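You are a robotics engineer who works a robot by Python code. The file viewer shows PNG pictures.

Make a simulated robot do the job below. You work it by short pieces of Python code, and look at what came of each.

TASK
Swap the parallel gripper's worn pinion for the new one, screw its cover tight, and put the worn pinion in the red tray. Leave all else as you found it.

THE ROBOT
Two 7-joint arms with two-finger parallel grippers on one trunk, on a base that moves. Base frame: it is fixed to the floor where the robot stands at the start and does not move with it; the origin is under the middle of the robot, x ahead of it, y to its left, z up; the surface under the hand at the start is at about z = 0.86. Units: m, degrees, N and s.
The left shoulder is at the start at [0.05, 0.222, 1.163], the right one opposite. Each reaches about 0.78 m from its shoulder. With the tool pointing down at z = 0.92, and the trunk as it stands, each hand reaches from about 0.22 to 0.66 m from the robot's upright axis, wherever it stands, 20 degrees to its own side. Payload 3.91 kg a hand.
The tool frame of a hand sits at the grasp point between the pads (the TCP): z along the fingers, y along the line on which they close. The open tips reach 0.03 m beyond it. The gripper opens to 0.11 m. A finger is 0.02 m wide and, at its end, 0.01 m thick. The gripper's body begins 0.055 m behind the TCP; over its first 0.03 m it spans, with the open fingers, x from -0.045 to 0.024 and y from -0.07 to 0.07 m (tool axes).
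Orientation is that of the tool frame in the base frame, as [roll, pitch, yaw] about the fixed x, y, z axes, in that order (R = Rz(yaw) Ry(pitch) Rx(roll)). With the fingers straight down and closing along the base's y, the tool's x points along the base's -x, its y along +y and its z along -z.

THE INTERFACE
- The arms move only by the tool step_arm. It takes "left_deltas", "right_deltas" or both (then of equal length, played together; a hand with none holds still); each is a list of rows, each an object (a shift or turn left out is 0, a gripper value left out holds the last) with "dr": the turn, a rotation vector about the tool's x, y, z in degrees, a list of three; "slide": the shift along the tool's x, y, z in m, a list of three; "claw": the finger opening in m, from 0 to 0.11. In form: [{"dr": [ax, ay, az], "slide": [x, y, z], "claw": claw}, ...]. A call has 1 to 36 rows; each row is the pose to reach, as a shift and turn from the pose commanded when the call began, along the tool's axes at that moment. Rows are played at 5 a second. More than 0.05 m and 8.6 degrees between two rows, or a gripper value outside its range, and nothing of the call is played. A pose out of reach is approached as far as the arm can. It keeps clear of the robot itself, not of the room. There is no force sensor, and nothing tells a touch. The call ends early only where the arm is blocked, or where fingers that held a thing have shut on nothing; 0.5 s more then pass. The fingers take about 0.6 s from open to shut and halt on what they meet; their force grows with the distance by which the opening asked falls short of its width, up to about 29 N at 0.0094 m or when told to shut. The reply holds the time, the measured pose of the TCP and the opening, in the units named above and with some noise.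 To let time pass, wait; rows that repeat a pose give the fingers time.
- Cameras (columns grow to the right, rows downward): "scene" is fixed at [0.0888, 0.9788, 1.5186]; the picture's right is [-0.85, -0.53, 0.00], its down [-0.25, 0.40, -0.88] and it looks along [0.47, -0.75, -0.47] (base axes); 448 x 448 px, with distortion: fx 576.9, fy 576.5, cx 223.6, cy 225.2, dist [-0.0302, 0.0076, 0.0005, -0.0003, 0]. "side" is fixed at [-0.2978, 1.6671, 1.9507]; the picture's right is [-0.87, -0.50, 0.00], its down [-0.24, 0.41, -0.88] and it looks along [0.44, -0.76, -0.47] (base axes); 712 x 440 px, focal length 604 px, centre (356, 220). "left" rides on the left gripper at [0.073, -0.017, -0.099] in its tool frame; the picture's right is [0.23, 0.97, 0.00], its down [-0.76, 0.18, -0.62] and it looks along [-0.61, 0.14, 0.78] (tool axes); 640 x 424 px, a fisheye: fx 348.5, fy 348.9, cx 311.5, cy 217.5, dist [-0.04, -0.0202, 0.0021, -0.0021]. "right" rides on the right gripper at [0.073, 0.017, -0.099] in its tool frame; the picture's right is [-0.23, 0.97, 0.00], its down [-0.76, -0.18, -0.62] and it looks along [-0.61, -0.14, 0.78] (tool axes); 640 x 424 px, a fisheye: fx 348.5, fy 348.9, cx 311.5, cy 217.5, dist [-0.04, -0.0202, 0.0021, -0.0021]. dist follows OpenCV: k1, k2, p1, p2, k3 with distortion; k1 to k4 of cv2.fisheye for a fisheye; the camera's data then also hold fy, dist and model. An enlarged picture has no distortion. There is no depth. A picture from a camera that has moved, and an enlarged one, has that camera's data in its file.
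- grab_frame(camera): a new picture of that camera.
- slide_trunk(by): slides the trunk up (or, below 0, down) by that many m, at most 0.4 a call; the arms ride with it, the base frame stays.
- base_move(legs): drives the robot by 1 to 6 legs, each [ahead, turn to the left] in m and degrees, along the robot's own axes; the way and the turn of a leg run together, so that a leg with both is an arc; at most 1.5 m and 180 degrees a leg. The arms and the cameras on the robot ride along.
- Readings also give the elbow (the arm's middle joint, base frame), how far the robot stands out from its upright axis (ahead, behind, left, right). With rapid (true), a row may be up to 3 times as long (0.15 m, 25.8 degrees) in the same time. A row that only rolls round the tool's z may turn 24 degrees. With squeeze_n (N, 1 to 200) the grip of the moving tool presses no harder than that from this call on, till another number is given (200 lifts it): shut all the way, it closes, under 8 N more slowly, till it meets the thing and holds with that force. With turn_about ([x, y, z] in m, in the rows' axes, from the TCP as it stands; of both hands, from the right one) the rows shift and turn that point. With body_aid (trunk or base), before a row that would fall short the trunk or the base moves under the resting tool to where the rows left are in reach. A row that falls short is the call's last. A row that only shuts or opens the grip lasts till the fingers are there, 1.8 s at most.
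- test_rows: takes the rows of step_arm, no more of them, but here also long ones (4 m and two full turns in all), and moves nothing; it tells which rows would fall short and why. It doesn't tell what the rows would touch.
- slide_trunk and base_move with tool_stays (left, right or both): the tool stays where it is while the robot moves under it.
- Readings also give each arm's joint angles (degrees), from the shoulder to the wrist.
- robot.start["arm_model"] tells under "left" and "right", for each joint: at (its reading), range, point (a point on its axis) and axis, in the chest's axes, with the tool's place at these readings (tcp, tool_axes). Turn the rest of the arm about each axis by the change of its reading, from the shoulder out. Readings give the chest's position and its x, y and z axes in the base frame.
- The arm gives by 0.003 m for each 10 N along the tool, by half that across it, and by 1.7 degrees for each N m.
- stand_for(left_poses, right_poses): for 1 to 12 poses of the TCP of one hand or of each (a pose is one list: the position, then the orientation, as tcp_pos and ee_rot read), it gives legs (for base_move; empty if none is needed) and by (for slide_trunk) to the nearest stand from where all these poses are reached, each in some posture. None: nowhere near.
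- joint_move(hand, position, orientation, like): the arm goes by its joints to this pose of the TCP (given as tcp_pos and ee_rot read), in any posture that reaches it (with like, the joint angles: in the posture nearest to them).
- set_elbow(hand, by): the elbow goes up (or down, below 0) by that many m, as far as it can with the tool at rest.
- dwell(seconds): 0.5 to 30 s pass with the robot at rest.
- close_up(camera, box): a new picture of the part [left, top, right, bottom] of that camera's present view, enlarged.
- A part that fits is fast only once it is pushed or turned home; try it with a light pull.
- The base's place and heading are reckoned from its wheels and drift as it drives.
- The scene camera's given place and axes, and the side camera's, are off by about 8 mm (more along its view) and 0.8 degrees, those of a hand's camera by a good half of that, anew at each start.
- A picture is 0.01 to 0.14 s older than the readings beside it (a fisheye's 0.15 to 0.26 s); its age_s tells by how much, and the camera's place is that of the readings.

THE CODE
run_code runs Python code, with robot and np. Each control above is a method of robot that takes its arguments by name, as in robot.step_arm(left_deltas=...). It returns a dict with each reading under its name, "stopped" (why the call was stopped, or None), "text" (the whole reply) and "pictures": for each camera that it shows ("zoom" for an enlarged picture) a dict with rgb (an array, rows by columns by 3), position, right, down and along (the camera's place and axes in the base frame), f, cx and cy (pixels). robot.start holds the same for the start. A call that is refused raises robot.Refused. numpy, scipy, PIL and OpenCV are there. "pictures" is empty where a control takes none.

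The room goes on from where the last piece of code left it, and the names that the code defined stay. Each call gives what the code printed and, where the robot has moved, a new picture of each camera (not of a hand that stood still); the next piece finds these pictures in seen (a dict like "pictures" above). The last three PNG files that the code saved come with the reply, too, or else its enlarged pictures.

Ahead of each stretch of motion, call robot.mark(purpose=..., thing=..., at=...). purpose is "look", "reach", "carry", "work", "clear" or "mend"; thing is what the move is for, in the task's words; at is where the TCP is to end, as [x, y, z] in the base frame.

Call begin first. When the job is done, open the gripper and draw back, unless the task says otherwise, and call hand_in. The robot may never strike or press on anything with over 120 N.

Request:
begin()

```text
The code runs in /workdir/runs/start0.
clock: 0.0
left_tcp_pos: [0.3901, 0.3588, 1.0297]
left_ee_rot: [180.0, 0.0, -179.9]
left_finger_gap: 0.1099
left_joint angles: [-31.0, 115.6, 28.7, 109.6, 109.2, -78.4, 30.6]
left_elbow: [0.1363, 0.4858, 1.2706]
right_tcp_pos: [0.4039, 0.0063, 1.0947]
right_ee_rot: [-180.0, 0.0, -180.0]
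right_finger_gap: 0.1103
right_joint angles: [96.6, 11.8, -74.7, 91.3, -82.8, 106.4, -98.6]
right_elbow: [0.3445, -0.2642, 1.2014]
trunk travel left (down, up): [-0.405, 0.078]
robot x, y, heading: [-0.0004, -0.0026, -0.2]
stands out: [0.448, 0.293, 0.559, 0.325]
chest position: [0.0003, 0.0005, 1.1619]
chest axes: [[1.0, 0.0, 0.0], [0.0, 1.0, 0.0], [0.0, 0.0, 1.0]]
at 0 s; pictures: scene, right, left, side
```

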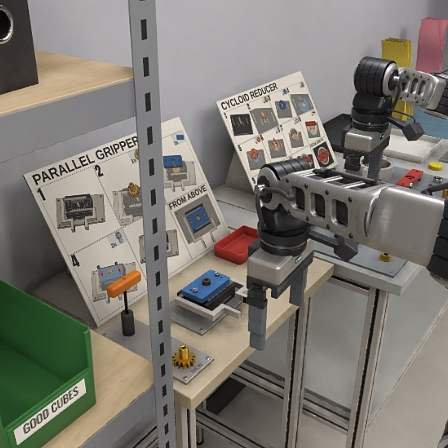

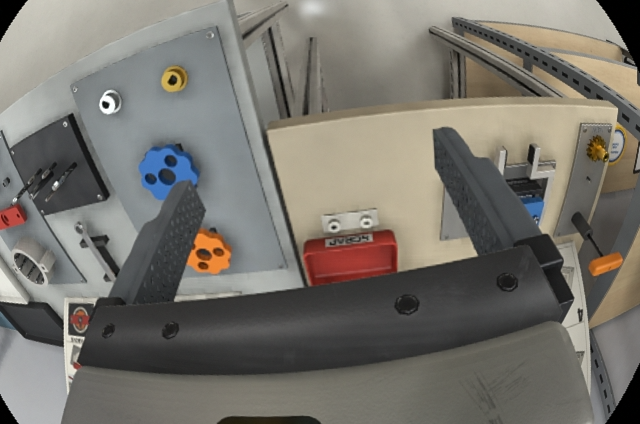

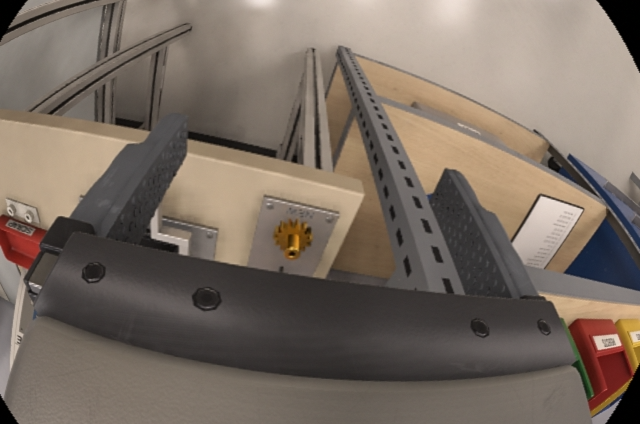

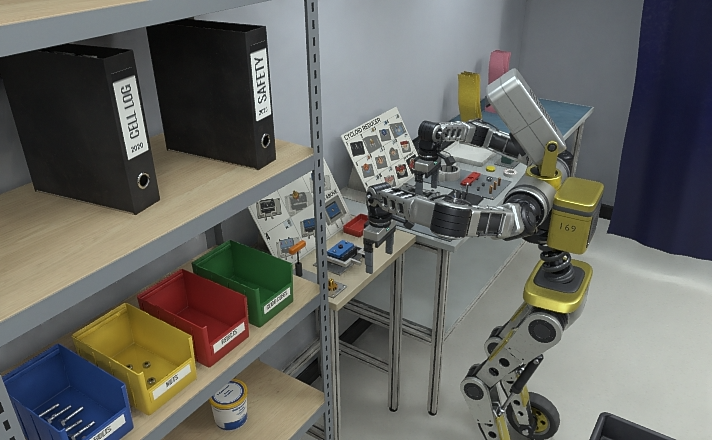

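```python
from PIL import Image
import cv2, json
def zoom(cam, box, name=None):
    r = robot.close_up(camera=cam, box=box)
    p = r['pictures']['zoom']
    if name: Image.fromarray(p['rgb']).save(name)
    return p
z1=zoom('scene',[20,110,240,330],'z1.png')
z2=zoom('scene',[160,250,270,360],'z2.png')
z3=zoom('scene',[100,260,230,390],'z3.png')
print({k:(v if k!='rgb' else v.shape) for k,v in z1.items()})
print(robot.start.keys())
print(robot.start['arm_model'])
```

```text
{'position': array([0.0888, 0.9788, 1.5186]), 'right': array([-0.8455, -0.534 ,  0.    ]), 'down': array([-0.252 ,  0.399 , -0.8817]), 'along': array([ 0.4708, -0.7454, -0.4719]), 'f': 1168.5, 'cx': 414.5, 'cy': 234.7, 'age_s': 0.117, 'rgb': (448, 448, 3)}
dict_keys(['stopped', 'text', 'clock', 'left_tcp_pos', 'left_ee_rot', 'left_finger_gap', 'left_joint angles', 'left_elbow', 'right_tcp_pos', 'right_ee_rot', 'right_finger_gap', 'right_joint angles', 'right_elbow', 'trunk travel left (down, up)', 'robot x, y, heading', 'stands out', 'chest position', 'chest axes', 'pictures', 'arm_model'])
{'left': {'at': [-30.97, 115.64, 28.67, 109.6, 109.19, -78.43, 30.63], 'range': [[-66.0, 170.0], [-23.0, 147.0], [-147.0, 147.0], [2.0, 144.0], [-164.0, 164.0], [-115.0, 115.0], [-172.0, 172.0]], 'point': [[0.05, 0.1578, 0.0], [0.05, 0.2222, 0.0], [0.0699, 0.3027, 0.0331], [0.1358, 0.4864, 0.1088], [0.2243, 0.4561, 0.0968], [0.3895, 0.3585, 0.0575], [0.3895, 0.3586, 0.0025]], 'axis': [[0.0, -1.0, 0.0], [0.8574, 0.0, -0.5146], [-0.2227, -0.9015, -0.3711], [0.0043, 0.3797, -0.9251], [-0.8437, 0.498, 0.2005], [-0.5084, -0.8611, -0.0005], [-0.0004, -0.0003, 1.0]], 'slides': [False, False, False, False, False, False, False], 'tcp': [0.3896, 0.3586, -0.1325], 'tool_axes': [[-1.0, -0.0013, -0.0004], [-0.0013, 1.0, 0.0003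], [0.0004, 0.0003, -1.0]]}, 'right': {'at': [96.64, 11.81, -74.74, 91.32, -82.84, 106.36, -98.59], 'range': [[-66.0, 170.0], [-23.0, 147.0], [-147.0, 147.0], [2.0, 144.0], [-164.0, 164.0], [-115.0, 115.0], [-172.0, 172.0]], 'point': [[0.05, -0.1578, 0.0], [0.05, -0.2222, 0.0], [0.1368, -0.2405, 0.0101], [0.3427, -0.2642, 0.0394], [0.3754, -0.1805, 0.0677], [0.4034, 0.0054, 0.1229], [0.4034, 0.0054, 0.0679]], 'axis': [[0.0, -1.0, 0.0], [0.1156, 0.0, -0.9933], [0.9723, -0.2046, 0.1132], [-0.165, -0.2576, 0.952], [0.1432, 0.9488, 0.2816], [-0.9888, 0.1492, 0.0], [0.0, 0.0, -1.0]], 'slides': [False, False, False, False, False, False, False], 'tcp': [0.4034, 0.0054, -0.0671], 'tool_axes': [[-1.0, 0.0, 0.0], [0.0, 1.0, 0.0], [0.0, 0.0, -1.0]]}}
at 0 s; pictures: z1.png, z2.png, z3.png
```

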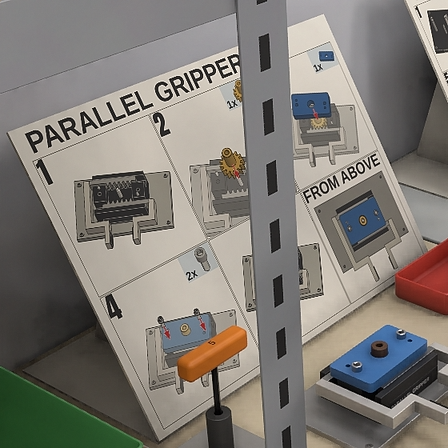

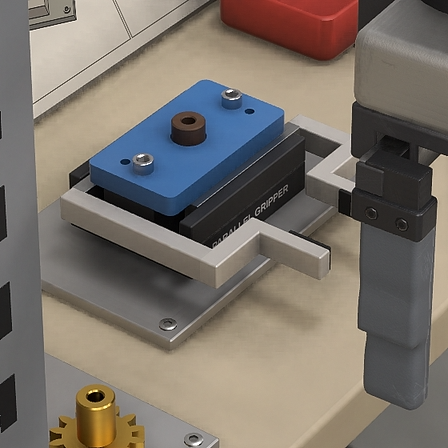

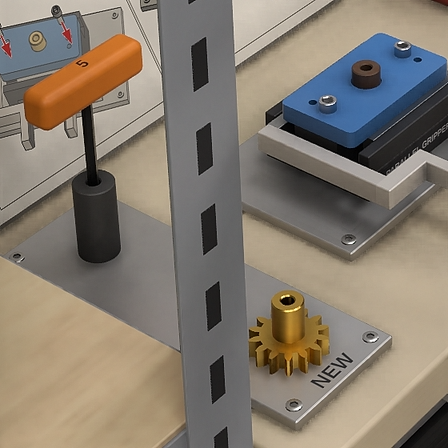

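```python
def montage(ims, name, cols=2, scale=1):
    h=max(i.shape[0] for i in ims); w=max(i.shape[1] for i in ims)
    rows=(len(ims)+cols-1)//cols
    M=np.zeros((rows*h,cols*w,3),np.uint8)
    for k,i in enumerate(ims):
        M[(k//cols)*h:(k//cols)*h+i.shape[0],(k%cols)*w:(k%cols)*w+i.shape[1]]=i
    if scale!=1: M=cv2.resize(M,None,fx=scale,fy=scale,interpolation=cv2.INTER_CUBIC)
    Image.fromarray(M).save(name)
a=[zoom('scene',b)['rgb'] for b in ([42,172,116,246],[95,155,169,229],[145,125,219,199],[162,182,236,256])]
montage(a,'m1.png')
a=[zoom('scene',b)['rgb'] for b in ([72,228,152,308],[122,205,196,279],[205,210,279,284],[172,258,246,332])]
montage(a,'m2.png')
a=[zoom('right',b)['rgb'] for b in ([290,190,410,290],[430,110,640,280])]
print([i.shape for i in a])
montage(a,'m3.png')
```

```text
[(640, 640, 3), (640, 640, 3)]
at 0 s; pictures: m1.png, m2.png, m3.png
```

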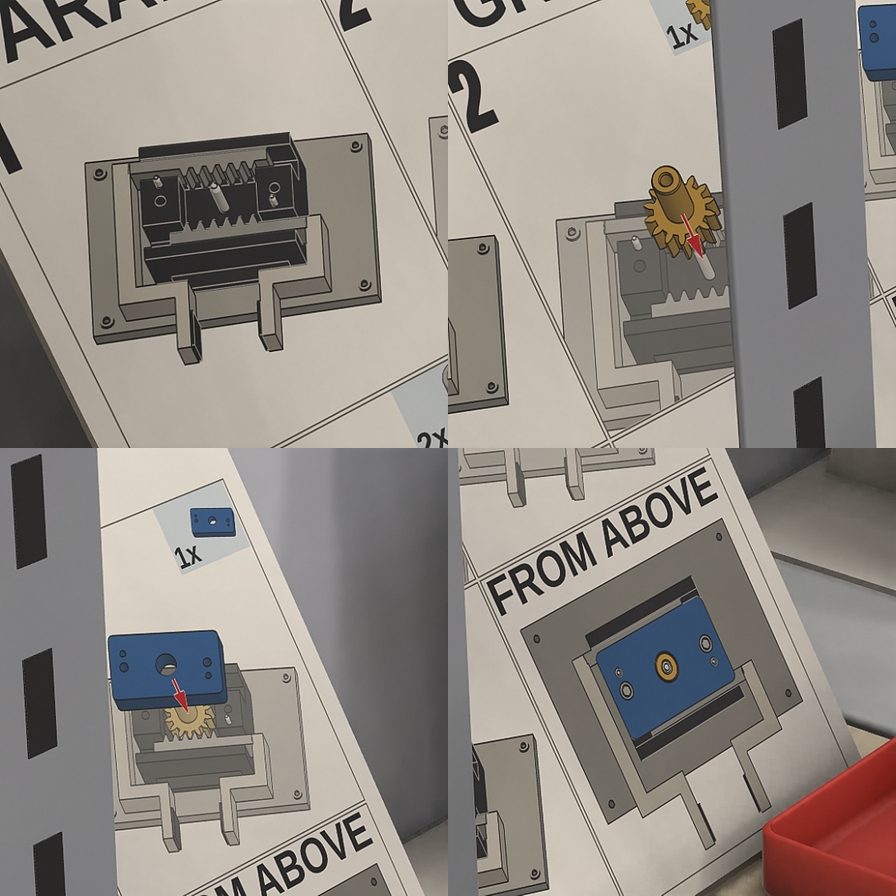

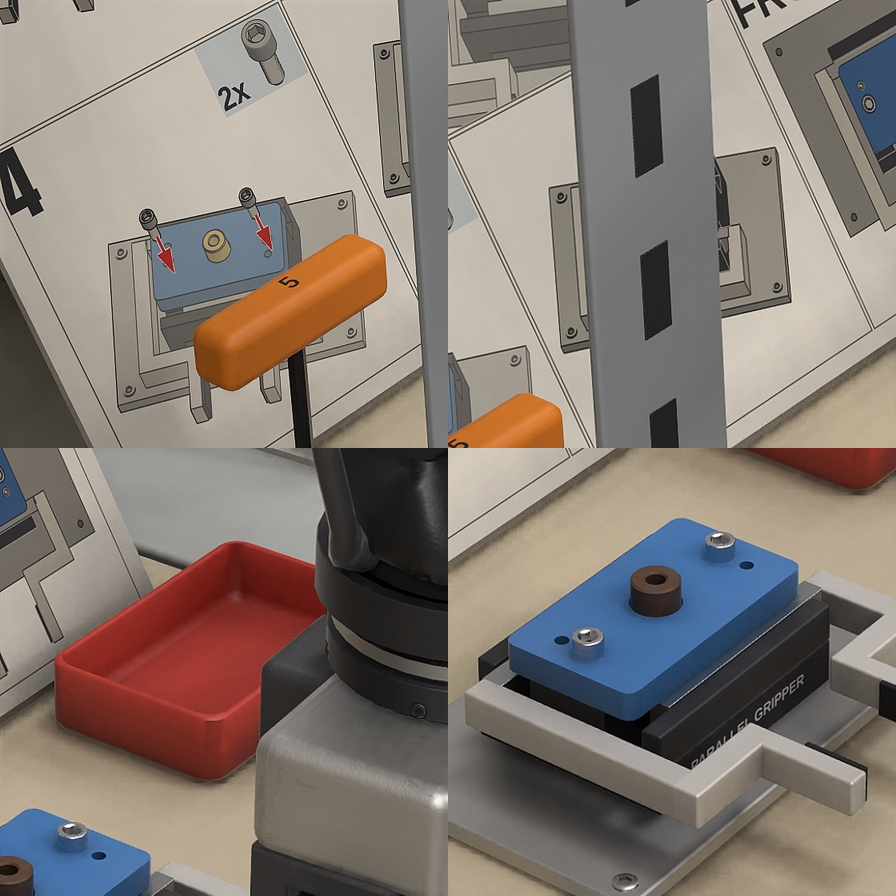

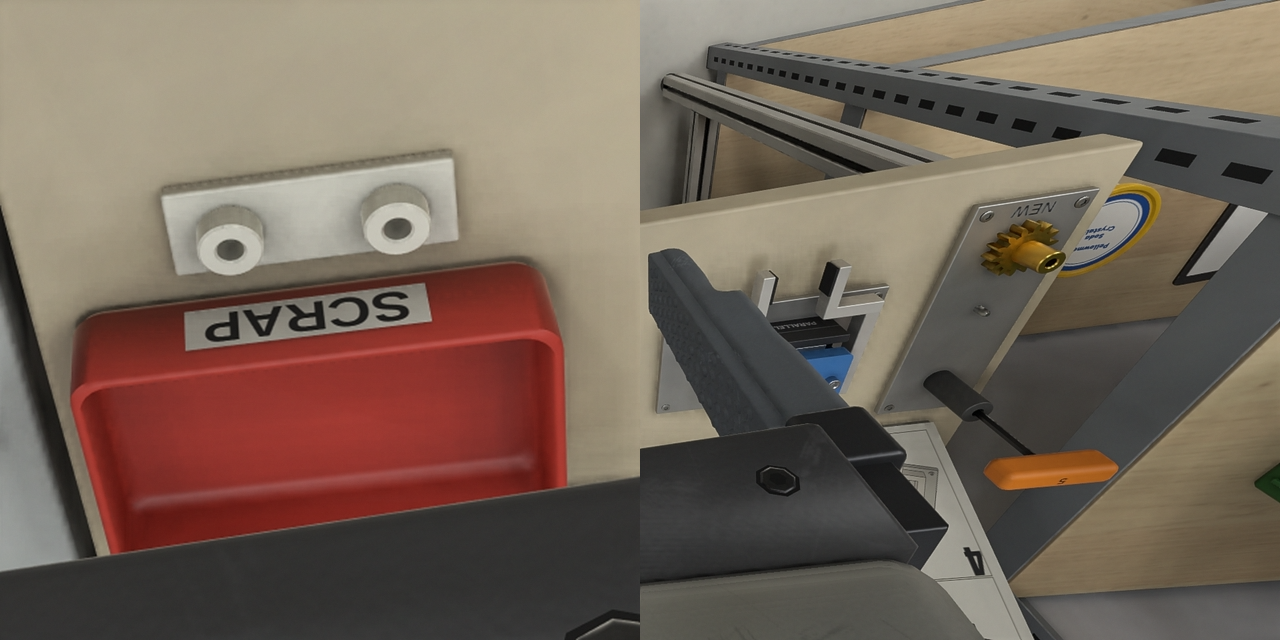

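```python
from scipy.spatial.transform import Rotation as Rot
np.set_printoptions(precision=4,suppress=True,linewidth=160)
def info(p): return {k:(v if k!='rgb' else v.shape) for k,v in p.items()}
for c,p in robot.start['pictures'].items(): print(c,info(p))
Z={}
Z['s_grip']=zoom('scene',[172,258,246,332])
Z['s_new']=zoom('scene',[148,322,222,396])
Z['s_key']=zoom('scene',[88,265,162,339])
Z['r_new']=zoom('right',[560,105,630,185])
Z['r_key']=zoom('right',[555,200,635,285])
Z['l_new']=zoom('left',[245,185,350,290])
Z['l_hold']=zoom('left',[0,180,60,250])
Z['r_hold']=zoom('right',[310,185,390,265])
Z['d_all']=zoom('side',[280,205,385,310])
for k in Z: print(k,info(Z[k]))
montage([Z['s_grip']['rgb'],Z['s_new']['rgb'],Z['s_key']['rgb']],'m1.png',cols=3)
montage([Z[k]['rgb'] for k in ('r_new','r_key','l_new','l_hold')],'m2.png')
montage([Z[k]['rgb'] for k in ('r_hold','d_all')],'m3.png')
```

```text
scene {'position': array([0.0888, 0.9788, 1.5186]), 'right': array([-0.8455, -0.534 ,  0.    ]), 'down': array([-0.252 ,  0.399 , -0.8817]), 'along': array([ 0.4708, -0.7454, -0.4719]), 'f': 576.9, 'cx': 223.6, 'cy': 225.2, 'fy': 576.5, 'dist': array([-0.0302,  0.0076,  0.0005, -0.0003,  0.    ]), 'model': 'radial', 'age_s': 0.117, 'rgb': (448, 448, 3)}
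right {'position': array([0.3295, 0.0235, 1.1952]), 'right': array([ 0.2279,  0.9737, -0.0002]), 'down': array([ 0.7621, -0.1782,  0.6224]), 'along': array([ 0.606 , -0.142 , -0.7826]), 'f': 348.5, 'cx': 311.5, 'cy': 217.5, 'fy': 348.9, 'dist': array([-0.04  , -0.0202,  0.0021, -0.0021]), 'model': 'fisheye', 'age_s': 0.229, 'rgb': (424, 640, 3)}
left {'position': array([0.3151, 0.3424, 1.1281]), 'right': array([-0.2281,  0.9737, -0.0002]), 'down': array([0.7605, 0.1784, 0.6244]), 'along': array([ 0.6079,  0.1422, -0.7812]), 'f': 348.5, 'cx': 311.5, 'cy': 217.5, 'fy': 348.9, 'dist': array([-0.04  , -0.0202,  0.0021, -0.0021]), 'model': 'fisheye', 'age_s': 0.158, 'rgb': (424, 640, 3)}
side {'position': array([-0.2978,  1.6671,  1.9507]), 'right': array([-0.8659, -0.5003,  0.    ]), 'down': array([-0.2372,  0.4105, -0.8805]), 'along': array([ 0.4405, -0.7624, -0.4741]), 'f': 604.4, 'cx': 356.0, 'cy': 220.0, 'age_s': 0.11, 'rgb': (440, 712, 3)}
s_grip {'position': array([0.0888, 0.9788, 1.5186]), 'right': array([-0.8455, -0.534 ,  0.    ]), 'down': array([-0.252 ,  0.399 , -0.8817]), 'along': array([ 0.4708, -0.7454, -0.4719]), 'f': 3486.1, 'cx': 312.3, 'cy': -198.7, 'age_s': 0.117, 'rgb': (448, 448, 3)}
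s_new {'position': array([0.0888, 0.9788, 1.5186]), 'right': array([-0.8455, -0.534 ,  0.    ]), 'down': array([-0.252 ,  0.399 , -0.8817]), 'along': array([ 0.4708, -0.7454, -0.4719]), 'f': 3474.6, 'cx': 456.8, 'cy': -583.9, 'age_s': 0.117, 'rgb': (448, 448, 3)}
s_key {'position': array([0.0888, 0.9788, 1.5186]), 'right': array([-0.8455, -0.534 ,  0.    ]), 'down': array([-0.252 ,  0.399 , -0.8817]), 'along': array([ 0.4708, -0.7454, -0.4719]), 'f': 3478.4, 'cx': 819.5, 'cy': -240.1, 'age_s': 0.117, 'rgb': (448, 448, 3)}
r_new {'position': array([0.3295, 0.0235, 1.1952]), 'right': array([ 0.2279,  0.9737, -0.0002]), 'down': array([ 0.7621, -0.1782,  0.6224]), 'along': array([ 0.606 , -0.142 , -0.7826]), 'f': 918.9, 'cx': -831.5, 'cy': 633.7, 'age_s': 0.229, 'rgb': (640, 640, 3)}
r_key {'position': array([0.3295, 0.0235, 1.1952]), 'right': array([ 0.2279,  0.9737, -0.0002]), 'down': array([ 0.7621, -0.1782,  0.6224]), 'along': array([ 0.606 , -0.142 , -0.7826]), 'f': 930.2, 'cx': -812.6, 'cy': 206.4, 'age_s': 0.229, 'rgb': (640, 640, 3)}
l_new {'position': array([0.3151, 0.3424, 1.1281]), 'right': array([-0.2281,  0.9737, -0.0002]), 'down': array([0.7605, 0.1784, 0.6244]), 'along': array([ 0.6079,  0.1422, -0.7812]), 'f': 2067.1, 'cx': 406.2, 'cy': 196.6, 'age_s': 0.158, 'rgb': (640, 640, 3)}
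l_hold {'position': array([0.3151, 0.3424, 1.1281]), 'right': array([-0.2281,  0.9737, -0.0002]), 'down': array([0.7605, 0.1784, 0.6244]), 'along': array([ 0.6079,  0.1422, -0.7812]), 'f': 1359.1, 'cx': 1887.0, 'cy': 335.3, 'age_s': 0.158, 'rgb': (640, 640, 3)}
r_hold {'position': array([0.3295, 0.0235, 1.1952]), 'right': array([ 0.2279,  0.9737, -0.0002]), 'down': array([ 0.7621, -0.1782,  0.6224]), 'along': array([ 0.606 , -0.142 , -0.7826]), 'f': 2387.5, 'cx': 48.9, 'cy': 266.5, 'age_s': 0.229, 'rgb': (640, 640, 3)}
d_all {'position': array([-0.2978,  1.6671,  1.9507]), 'right': array([-0.8659, -0.5003,  0.    ]), 'down': array([-0.2372,  0.4105, -0.8805]), 'along': array([ 0.4405, -0.7624, -0.4741]), 'f': 2532.9, 'cx': 454.5, 'cy': 62.9, 'age_s': 0.11, 'rgb': (440, 712, 3)}
at 0 s; pictures: m1.png, m2.png, m3.png
```

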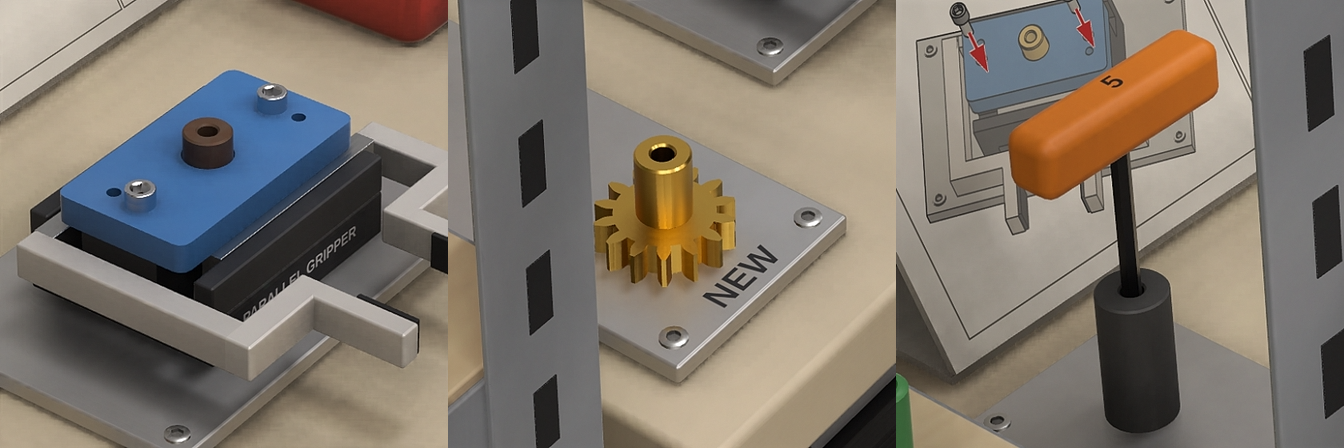

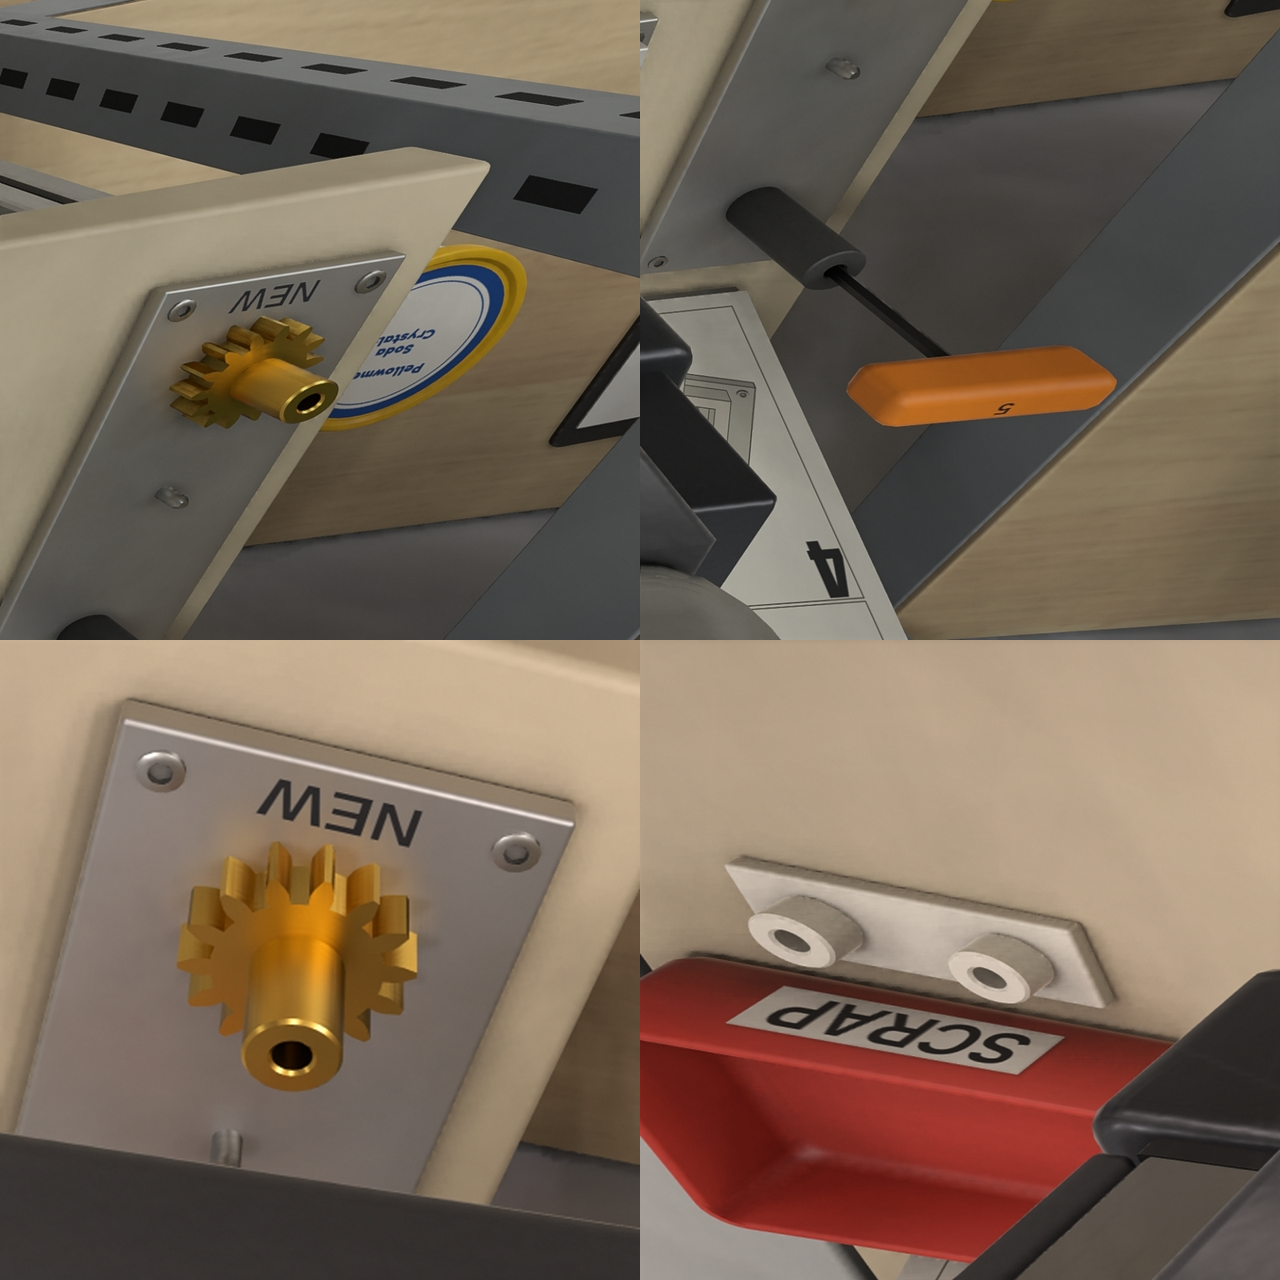

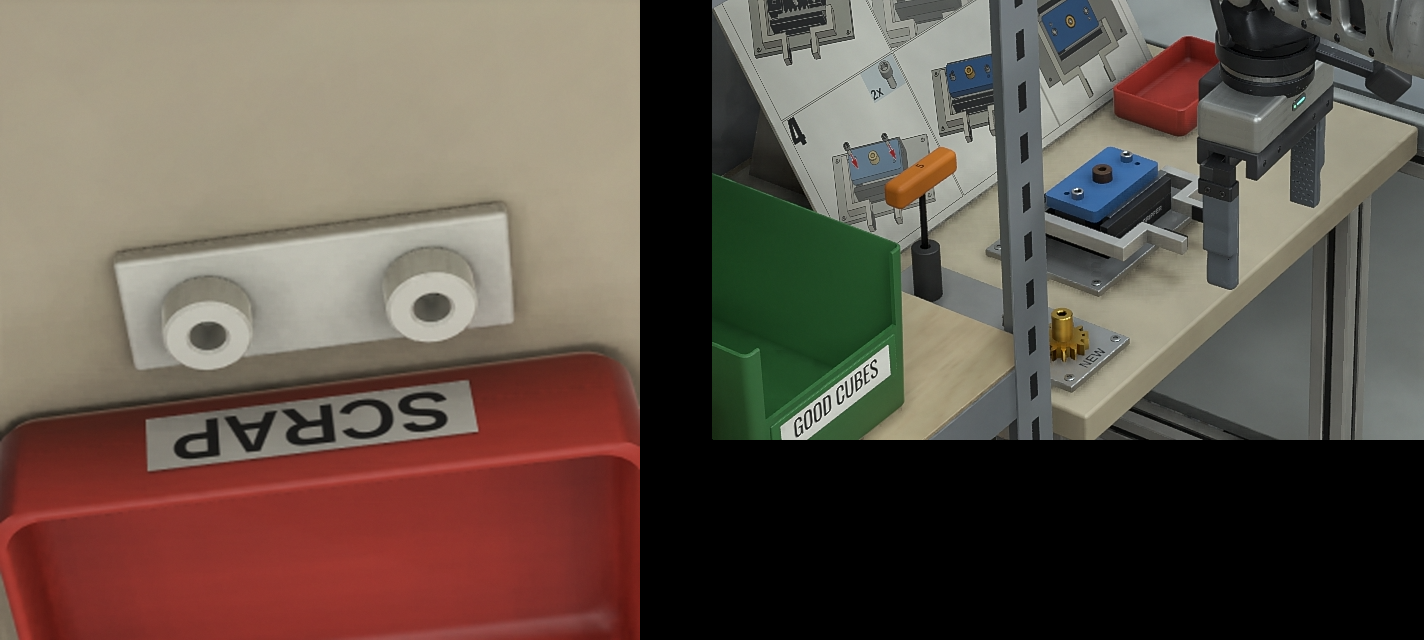

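```python
def ray(p,uv):
    u,v=uv
    x=(u-p['cx'])/p['f']; y=(v-p['cy'])/p.get('fy',p['f'])
    if p.get('model')=='fisheye':
        K=np.array([[p['f'],0,p['cx']],[0,p['fy'],p['cy']],[0,0,1]])
        x,y=cv2.fisheye.undistortPoints(np.array([[[u,v]]],float),K,np.array(p['dist'],float))[0,0]
    elif p.get('model')=='radial':
        K=np.array([[p['f'],0,p['cx']],[0,p['fy'],p['cy']],[0,0,1]])
        x,y=cv2.undistortPoints(np.array([[[u,v]]],float),K,np.array(p['dist'],float))[0,0]
    d=x*np.array(p['right'])+y*np.array(p['down'])+np.array(p['along'])
    return np.array(p['position'],float), d/np.linalg.norm(d)
def tri(obs):
    A=np.zeros((3,3)); b=np.zeros(3); rs=[ray(p,uv) for p,uv in obs]
    for o,d in rs:
        M=np.eye(3)-np.outer(d,d); A+=M; b+=M@o
    X=np.linalg.solve(A,b)
    return X,[round(float(np.linalg.norm(np.cross(X-o,d)))*1000,1) for o,d in rs]
def onz(p,uv,z):
    o,d=ray(p,uv); return o+d*(z-o[2])/d[2]
def proj(p,X):
    v=np.array(X)-p['position']; c=np.array([v@p['right'],v@p['down'],v@p['along']])
    if p.get('model')=='fisheye':
        K=np.array([[p['f'],0,p['cx']],[0,p['fy'],p['cy']],[0,0,1]])
        return cv2.fisheye.distortPoints(np.array([[c[:2]/c[2]]]),K,np.array(p['dist'],float))[0,0]
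    return np.array([p['f']*c[0]/c[2]+p['cx'],p.get('fy',p['f'])*c[1]/c[2]+p['cy']])
F={
'newtop':[('s_new',(662-448,153)),('r_new',(310,402)),('l_new',(291,1055-640)),('d_all',(1062-712,313))],
'rivR':[('s_new',(807-448,216)),('r_new',(181,310)),('l_new',(160,772-640)),('d_all',(1115-712,338))],
'rivL':[('s_new',(673-448,337)),('r_new',(371,281)),('l_new',(516,853-640)),('d_all',(1069-712,377))],
'holdtop':[('s_key',(1132-896,290)),('r_key',(835-640,270)),('d_all',(926-712,246))],
'key5':[('s_key',(1112-896,82)),('r_key',(1004-640,409)),('d_all',(919-712,166))],
'h1':[('l_hold',(791-640,940-640)),('r_hold',(208,335))],
'h2':[('l_hold',(988-640,977-640)),('r_hold',(431,307))],
'worn':[('s_grip',(207,131)),('d_all',(1102-712,169))],
'sL':[('s_grip',(140,188)),('d_all',(1077-712,191))],
'sR':[('s_grip',(271,92)),('d_all',(1126-712,154))],
}
for k,v in F.items(): print(k,*tri([(Z[a],b) for a,b in v]))
for k in ('newtop','rivR','rivL'): print(k,*tri([(Z[a],b) for a,b in F[k][1:3]]))
```

```text
newtop [0.5439 0.3749 0.8992] [13.0, 5.0, 3.8, 13.9]
rivR [0.5155 0.3471 0.8702] [13.3, 5.0, 3.4, 13.9]
rivL [0.5188 0.4063 0.8704] [13.4, 5.2, 3.4, 13.8]
holdtop [0.6704 0.3661 0.914 ] [13.8, 2.5, 12.5]
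key5 [0.6721 0.3656 0.9843] [12.6, 2.0, 11.4]
h1 [ 0.5976 -0.0112  0.8741] [1.5, 1.5]
h2 [0.6007 0.0277 0.8732] [1.6, 1.6]
worn [0.4237 0.4938 1.1307] [3.7, 3.7]
sL [0.4549 0.4743 1.0944] [4.1, 4.1]
sR [0.389  0.5226 1.1671] [3.1, 3.1]
newtop [0.55   0.3783 0.8928] [3.1, 3.1]
rivR [0.5206 0.3497 0.8639] [3.1, 3.1]
rivL [0.5241 0.4099 0.8639] [3.3, 3.3]
at 0 s; pictures: none, as the robot has not moved
```

```python
Z['d_base']=zoom('side',[300,180,620,440],'m1.png')
Z['l_post']=zoom('left',[290,30,500,300],'m2.png')
Z['r_post']=zoom('right',[200,0,480,160],'m3.png')
for k in ('d_base','l_post','r_post'): print(k,info(Z[k]))
r=robot.grab_frame(camera='left'); print(r['text'])
print([m for m in dir(robot) if not m.startswith('_')])
```

```text
d_base {'position': array([-0.2978,  1.6671,  1.9507]), 'right': array([-0.8659, -0.5003,  0.    ]), 'down': array([-0.2372,  0.4105, -0.8805]), 'along': array([ 0.4405, -0.7624, -0.4741]), 'f': 1022.9, 'cx': 180.0, 'cy': 67.7, 'age_s': 0.11, 'rgb': (440, 712, 3)}
l_post {'position': array([0.3151, 0.3424, 1.1281]), 'right': array([-0.2281,  0.9737, -0.0002]), 'down': array([0.7605, 0.1784, 0.6244]), 'along': array([ 0.6079,  0.1422, -0.7812]), 'f': 651.1, 'cx': 110.4, 'cy': 461.2, 'age_s': 0.158, 'rgb': (640, 640, 3)}
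r_post {'position': array([0.3295, 0.0235, 1.1952]), 'right': array([ 0.2279,  0.9737, -0.0002]), 'down': array([ 0.7621, -0.1782,  0.6224]), 'along': array([ 0.606 , -0.142 , -0.7826]), 'f': 607.3, 'cx': 242.6, 'cy': 626.7, 'age_s': 0.229, 'rgb': (640, 640, 3)}
taken
['Refused', 'start']
at 0 s; pictures: m1.png, m2.png, m3.png
```

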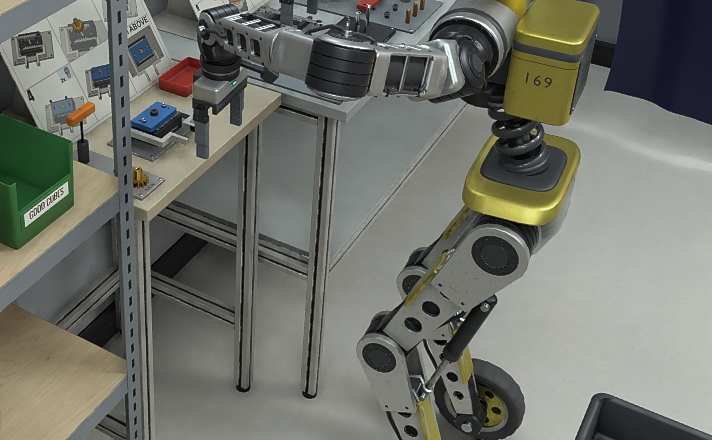

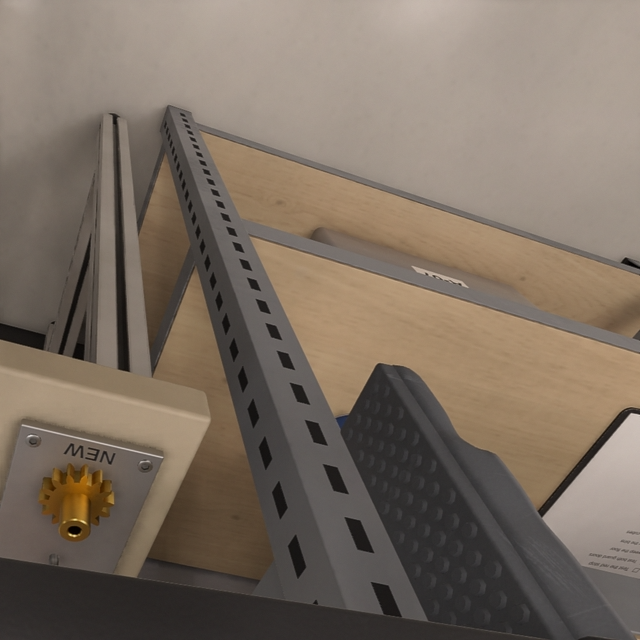

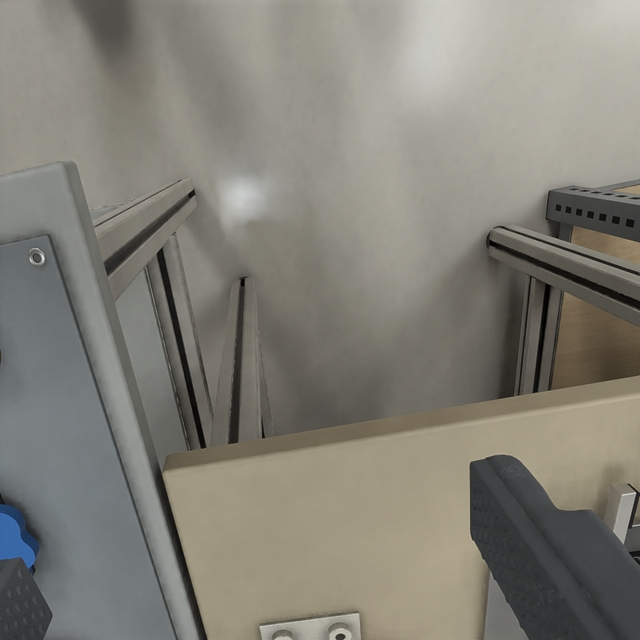

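```python
print('post foot', onz(Z['l_post'],(168,106),0), onz(Z['l_post'],(190,111),0), onz(Z['r_post'],(550,190),0), onz(Z['r_post'],(547,220),0))
print('bench leg L', onz(Z['l_post'],(113,114),0), onz(Z['r_post'],(492,230),0))
print('bench leg R', onz(Z['r_post'],(244,278),0), onz(Z['d_base'],(243,390),0))
print('other leg', onz(Z['r_post'],(190,182),0), onz(Z['d_base'],(310,395),0))
print('bench corners', onz(Z['r_post'],(166,470),0.86), onz(Z['l_post'],(210,420),0.86), 'other table corner', onz(Z['r_post'],(66,166),0.88),onz(Z['d_base'],(348,110),0.88))
print('knee L', [onz(Z['d_base'],(380,355),z) for z in (0.3,0.35,0.4,0.45)])
print('wheel R', [onz(Z['d_base'],(485,410),z) for z in (0.1,0.12,0.15)])
print('post at height',[onz(Z['l_post'],(345,600),z) for z in (0.9,0.95,1.0)])
for k,uv in (('worn',(207,131)),('sL',(140,188)),('sR',(271,92))): print(k,onz(Z['s_grip'],uv,0.91))
print('new via scene',onz(Z['s_new'],(662-448,153),0.893))
S=robot.start['pictures']['scene']
print('board bottom',onz(S,(97,328),0.86),onz(S,(228,236),0.86))
```

```text
post foot [0.4889 0.4741 0.    ] [0.4878 0.5093 0.    ] [0.4979 0.4889 0.    ] [0.5386 0.4872 0.    ]
bench leg L [0.5191 0.394  0.    ] [ 0.5323  0.3996 -0.    ]
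bench leg R [ 0.5066 -0.0158  0.    ] [ 0.5132 -0.0561 -0.    ]
other leg [ 0.3567 -0.069   0.    ] [ 0.3592 -0.1256  0.    ]
bench corners [ 0.4648 -0.0543  0.86  ] [0.4866 0.4338 0.86  ] other table corner [ 0.3199 -0.0493  0.88  ] [ 0.3072 -0.0686  0.88  ]
knee L [array([ 0.1703, -0.0374,  0.3   ]), array([0.1561, 0.0142, 0.35  ]), array([0.1419, 0.0658, 0.4   ]), array([0.1278, 0.1175, 0.45  ])]
wheel R [array([-0.05  , -0.1967,  0.1   ]), array([-0.0527, -0.1766,  0.12  ]), array([-0.0567, -0.1464,  0.15  ])]
post at height [array([0.5572, 0.5293, 0.9   ]), array([0.5041, 0.4883, 0.95  ]), array([0.451 , 0.4474, 1.    ])]
worn [0.6067 0.2209 0.91  ]
sL [0.6065 0.258  0.91  ]
sR [0.6019 0.1912 0.91  ]
new via scene [0.5412 0.3868 0.893 ]
board bottom [0.7289 0.3963 0.86  ] [ 0.7086 -0.0217  0.86  ]
at 0 s; pictures: none, as the robot has not moved
```

```python
import pickle,time
poses=[[0.68,0.368,0.99,180,0,-92],[0.68,0.368,1.06,180,0,-92],[0.61,0.25,1.03,180,0,180],[0.61,0.185,1.03,180,0,180],[0.61,0.215,0.93,180,0,180],[0.66,0.02,0.92,180,0,180],[0.55,0.378,0.91,180,0,180],[0.6,-0.011,0.91,180,0,180]]
print(robot.stand_for(left_poses=poses)['text'])
def zavg(cam,box,n=4):
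    ps=[zoom(cam,box) for _ in range(n)]
    p=dict(ps[0]); p['rgb']=np.mean([q['rgb'].astype(float) for q in ps],0).round().astype(np.uint8)
    p['sd']=float(np.std(ps[0]['rgb'].astype(float)-ps[-1]['rgb'])); p['poss']=[q['position'] for q in ps]
    return p
t=time.time()
REF={}
REF['s_grip']=zavg('scene',[172,258,246,332])
REF['s_grip2']=zavg('scene',[160,250,270,360])
REF['s_key']=zavg('scene',[88,265,162,339])
REF['s_new']=zavg('scene',[148,322,222,396])
print(time.time()-t,REF['s_grip']['sd'])
Z['l_f1']=zavg('left',[100,100,210,210]); Z['l_f2']=zavg('left',[410,155,520,265])
print(info(Z['l_f1']),info(Z['l_f2']))
montage([Z['l_f1']['rgb'],Z['l_f2']['rgb']],'m1.png')
Z['s_f']=zavg('scene',[225,250,330,355]); montage([Z['s_f']['rgb']],'m2.png',cols=1,scale=2)
print({k:v for k,v in robot.start.items() if k not in('pictures','arm_model','text')})
```

```text
legs: [[0.0, 63.4], [0.1677, 0.0], [0.0, -123.4]]
by: 0.0
4.644185781478882 1.0978017049361233
{'position': array([0.3151, 0.3424, 1.1281]), 'right': array([-0.2281,  0.9737, -0.0002]), 'down': array([0.7605, 0.1784, 0.6244]), 'along': array([ 0.6079,  0.1422, -0.7812]), 'f': 1411.3, 'cx': 1064.8, 'cy': 631.0, 'age_s': 0.158, 'rgb': (640, 640, 3), 'sd': 1.8851144640706063, 'poss': [array([0.3151, 0.3424, 1.1281]), array([0.3151, 0.3424, 1.1281]), array([0.3151, 0.3424, 1.1281]), array([0.3151, 0.3424, 1.1281])]} {'position': array([0.3151, 0.3424, 1.1281]), 'right': array([-0.2281,  0.9737, -0.0002]), 'down': array([0.7605, 0.1784, 0.6244]), 'along': array([ 0.6079,  0.1422, -0.7812]), 'f': 1533.7, 'cx': -446.9, 'cy': 359.9, 'age_s': 0.158, 'rgb': (640, 640, 3), 'sd': 2.3159745035266712, 'poss': [array([0.3151, 0.3424, 1.1281]), array([0.3151, 0.3424, 1.1281]), array([0.3151, 0.3424, 1.1281]), array([0.3151, 0.3424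, 1.1281])]}
{'stopped': None, 'clock': 0.0, 'left_tcp_pos': [0.3901, 0.3588, 1.0297], 'left_ee_rot': [180.0, 0.0, -179.9], 'left_finger_gap': 0.1099, 'left_joint angles': [-31.0, 115.6, 28.7, 109.6, 109.2, -78.4, 30.6], 'left_elbow': [0.1363, 0.4858, 1.2706], 'right_tcp_pos': [0.4039, 0.0063, 1.0947], 'right_ee_rot': [-180.0, 0.0, -180.0], 'right_finger_gap': 0.1103, 'right_joint angles': [96.6, 11.8, -74.7, 91.3, -82.8, 106.4, -98.6], 'right_elbow': [0.3445, -0.2642, 1.2014], 'trunk travel left (down, up)': [-0.405, 0.078], 'robot x, y, heading': [-0.0004, -0.0026, -0.2], 'stands out': [0.448, 0.293, 0.559, 0.325], 'chest position': [0.0003, 0.0005, 1.1619], 'chest axes': [[1.0, 0.0, 0.0], [0.0, 1.0, 0.0], [0.0, 0.0, 1.0]]}
at 0 s; pictures: scene, side, m1.png, m2.png
```

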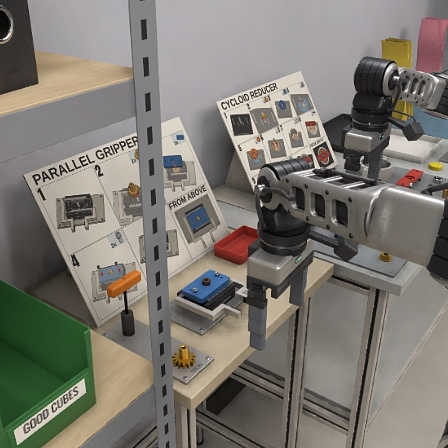

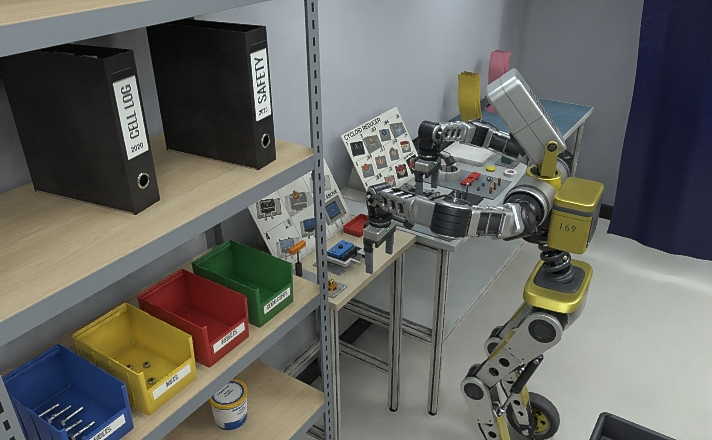

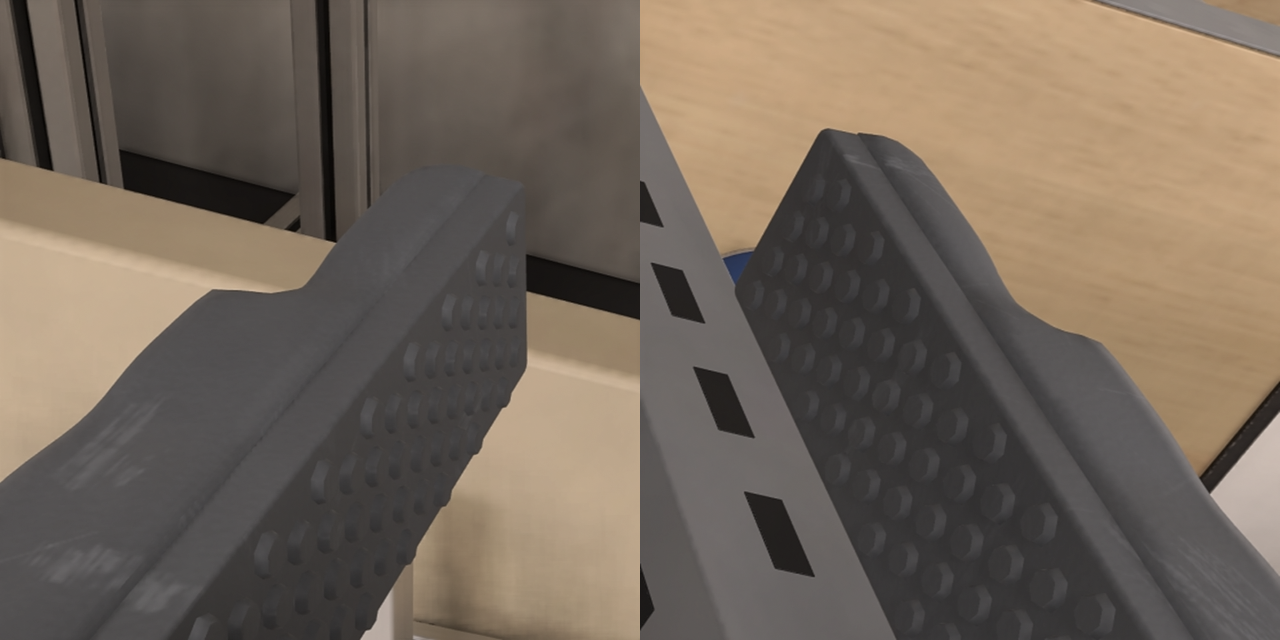

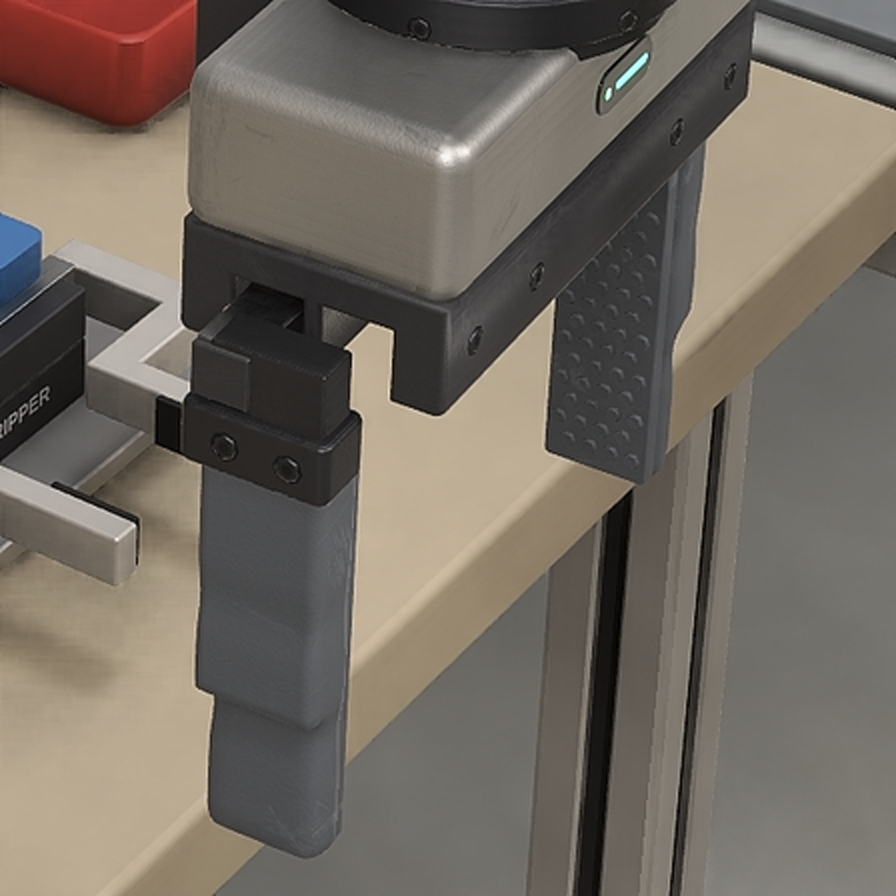

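```python
R0=np.array([[-1,0,0],[0,1,0],[0,0,-1.]])
def Rz(a): return Rot.from_euler('z',a,degrees=True).as_matrix()
def Rpsi(psi): return Rz(psi)@R0
def mkrow(p0,Rc,p,R,claw=None):
    d={'slide':[float(x) for x in Rc.T@(np.array(p)-p0)],'dr':[float(x) for x in Rot.from_matrix(Rc.T@R).as_rotvec(degrees=True)]}
    if claw is not None: d['claw']=float(claw)
    return d
p0=np.array([0.39,0.3586,1.03]); sh=np.array([0.12,0,0])
way=[([0.6,0.365,1.06],45),([0.68,0.368,1.06],88),([0.68,0.368,0.98],88),([0.68,0.368,1.06],88),([0.61,0.25,1.04],0),([0.61,0.25,1.04],-100),([0.61,0.25,1.04],-195),([0.61,0.25,1.04],-100),([0.61,0.25,1.04],0),([0.61,0.25,1.04],120),([0.61,0.215,0.93],0),([0.66,0.02,0.92],0),([0.55,0.378,0.91],0)]
print(robot.test_rows(left_deltas=[mkrow(p0,R0,np.array(p)-sh,Rpsi(a)) for p,a in way])['text'])
print(robot.test_rows(left_deltas=[{'dr':[0,0,a]} for a in (100,190,200,210)])['text'])
print(robot.test_rows(left_deltas=[{'dr':[0,0,a]} for a in (-100,-130,-140,-150)])['text'])
```

```text
left hand would fall short: row 7, 8, 12, 13 (row 7: joint 2, 7 at its end (1 is at the shoulder); short by 0.001 m and 23.0 degrees; another posture of the arm reaches the last pose; with body_aid the robot looks for a place from which the rows are in reach)
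every row is in reach
every row is in reach
at 0 s; pictures: scene, side
```

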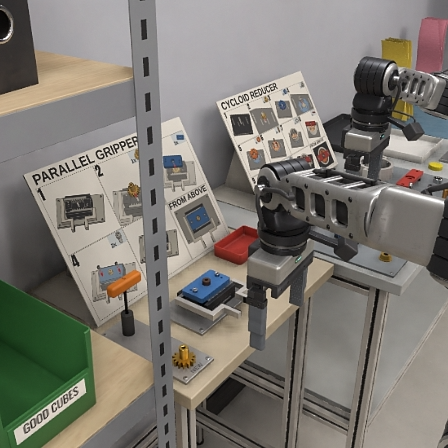

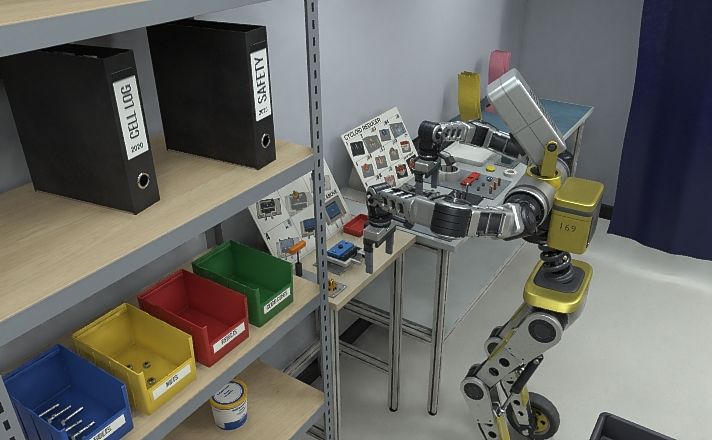

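```python
def rowpsi(p0,psi0,p,psi,claw=None):
    d={'slide':[float(x) for x in Rpsi(psi0).T@(np.array(p)-p0)],'dr':[0,0,float(-(psi-psi0))]}
    if claw is not None: d['claw']=float(claw)
    return d
def T(way,sh): print(robot.test_rows(left_deltas=[rowpsi(p0,0,np.array(p)-sh,a) for p,a in way])['text'])
T(way,sh)
T(way[-3:],sh)
T([way[-3],way[-1]],sh)
T([way[-3],([0.6,-0.011,0.91],0)],sh)
T([way[4],([0.61,0.19,1.03],0),([0.61,0.19,1.03],-200),([0.61,0.19,1.03],115)],sh)
AM=robot.start['arm_model']['left']
def fk(q,chest=np.array([0,0,1.162])):
    Rm=np.eye(3); t=np.zeros(3); pts=[]
    for i in range(7):
        a=np.array(AM['axis'][i]); a=a/np.linalg.norm(a); c=np.array(AM['point'][i])
        pts.append(Rm@c+t+chest)
        Ri=Rot.from_rotvec(a*np.radians(q[i]-AM['at'][i])).as_matrix()
        t=Rm@(c-Ri@c)+t; Rm=Rm@Ri
    return Rm@np.array(AM['tcp'])+t+chest, Rm@np.array(AM['tool_axes']).T, pts
print(fk(robot.start['left_joint angles']))
```

```text
left hand would fall short: row 12, 13 (row 12: joint 1, 2 at its end (1 is at the shoulder); short by 0.198 m and 0.0 degrees; another posture of the arm reaches the last pose; with body_aid the robot looks for a place from which the rows are in reach)
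left hand would fall short: row 2, 3 (row 2: joint 1, 2 at its end (1 is at the shoulder); short by 0.2 m and 0.0 degrees; another posture of the arm reaches the last pose; with body_aid the robot looks for a place from which the rows are in reach)
every row is in reach
left hand would fall short: row 2 (row 2: joint 1, 2 at its end (1 is at the shoulder); short by 0.225 m and 0.0 degrees; the last pose is in reach with the trunk moved by 0.05 m; with body_aid the robot looks for a place from which the rows are in reach)
every row is in reach
(array([0.3896, 0.3585, 1.0294]), array([[-1.    , -0.001 ,  0.0007],
       [-0.001 ,  1.    , -0.0008],
       [-0.0007, -0.0008, -1.    ]]), [array([0.05  , 0.1578, 1.162 ]), array([0.05  , 0.2222, 1.162 ]), array([0.0699, 0.3027, 1.195 ]), array([0.1358, 0.4865, 1.2706]), array([0.2243, 0.4562, 1.2586]), array([0.3895, 0.3586, 1.2194]), array([0.3895, 0.3586, 1.1644])])
at 0 s; pictures: scene, side
```

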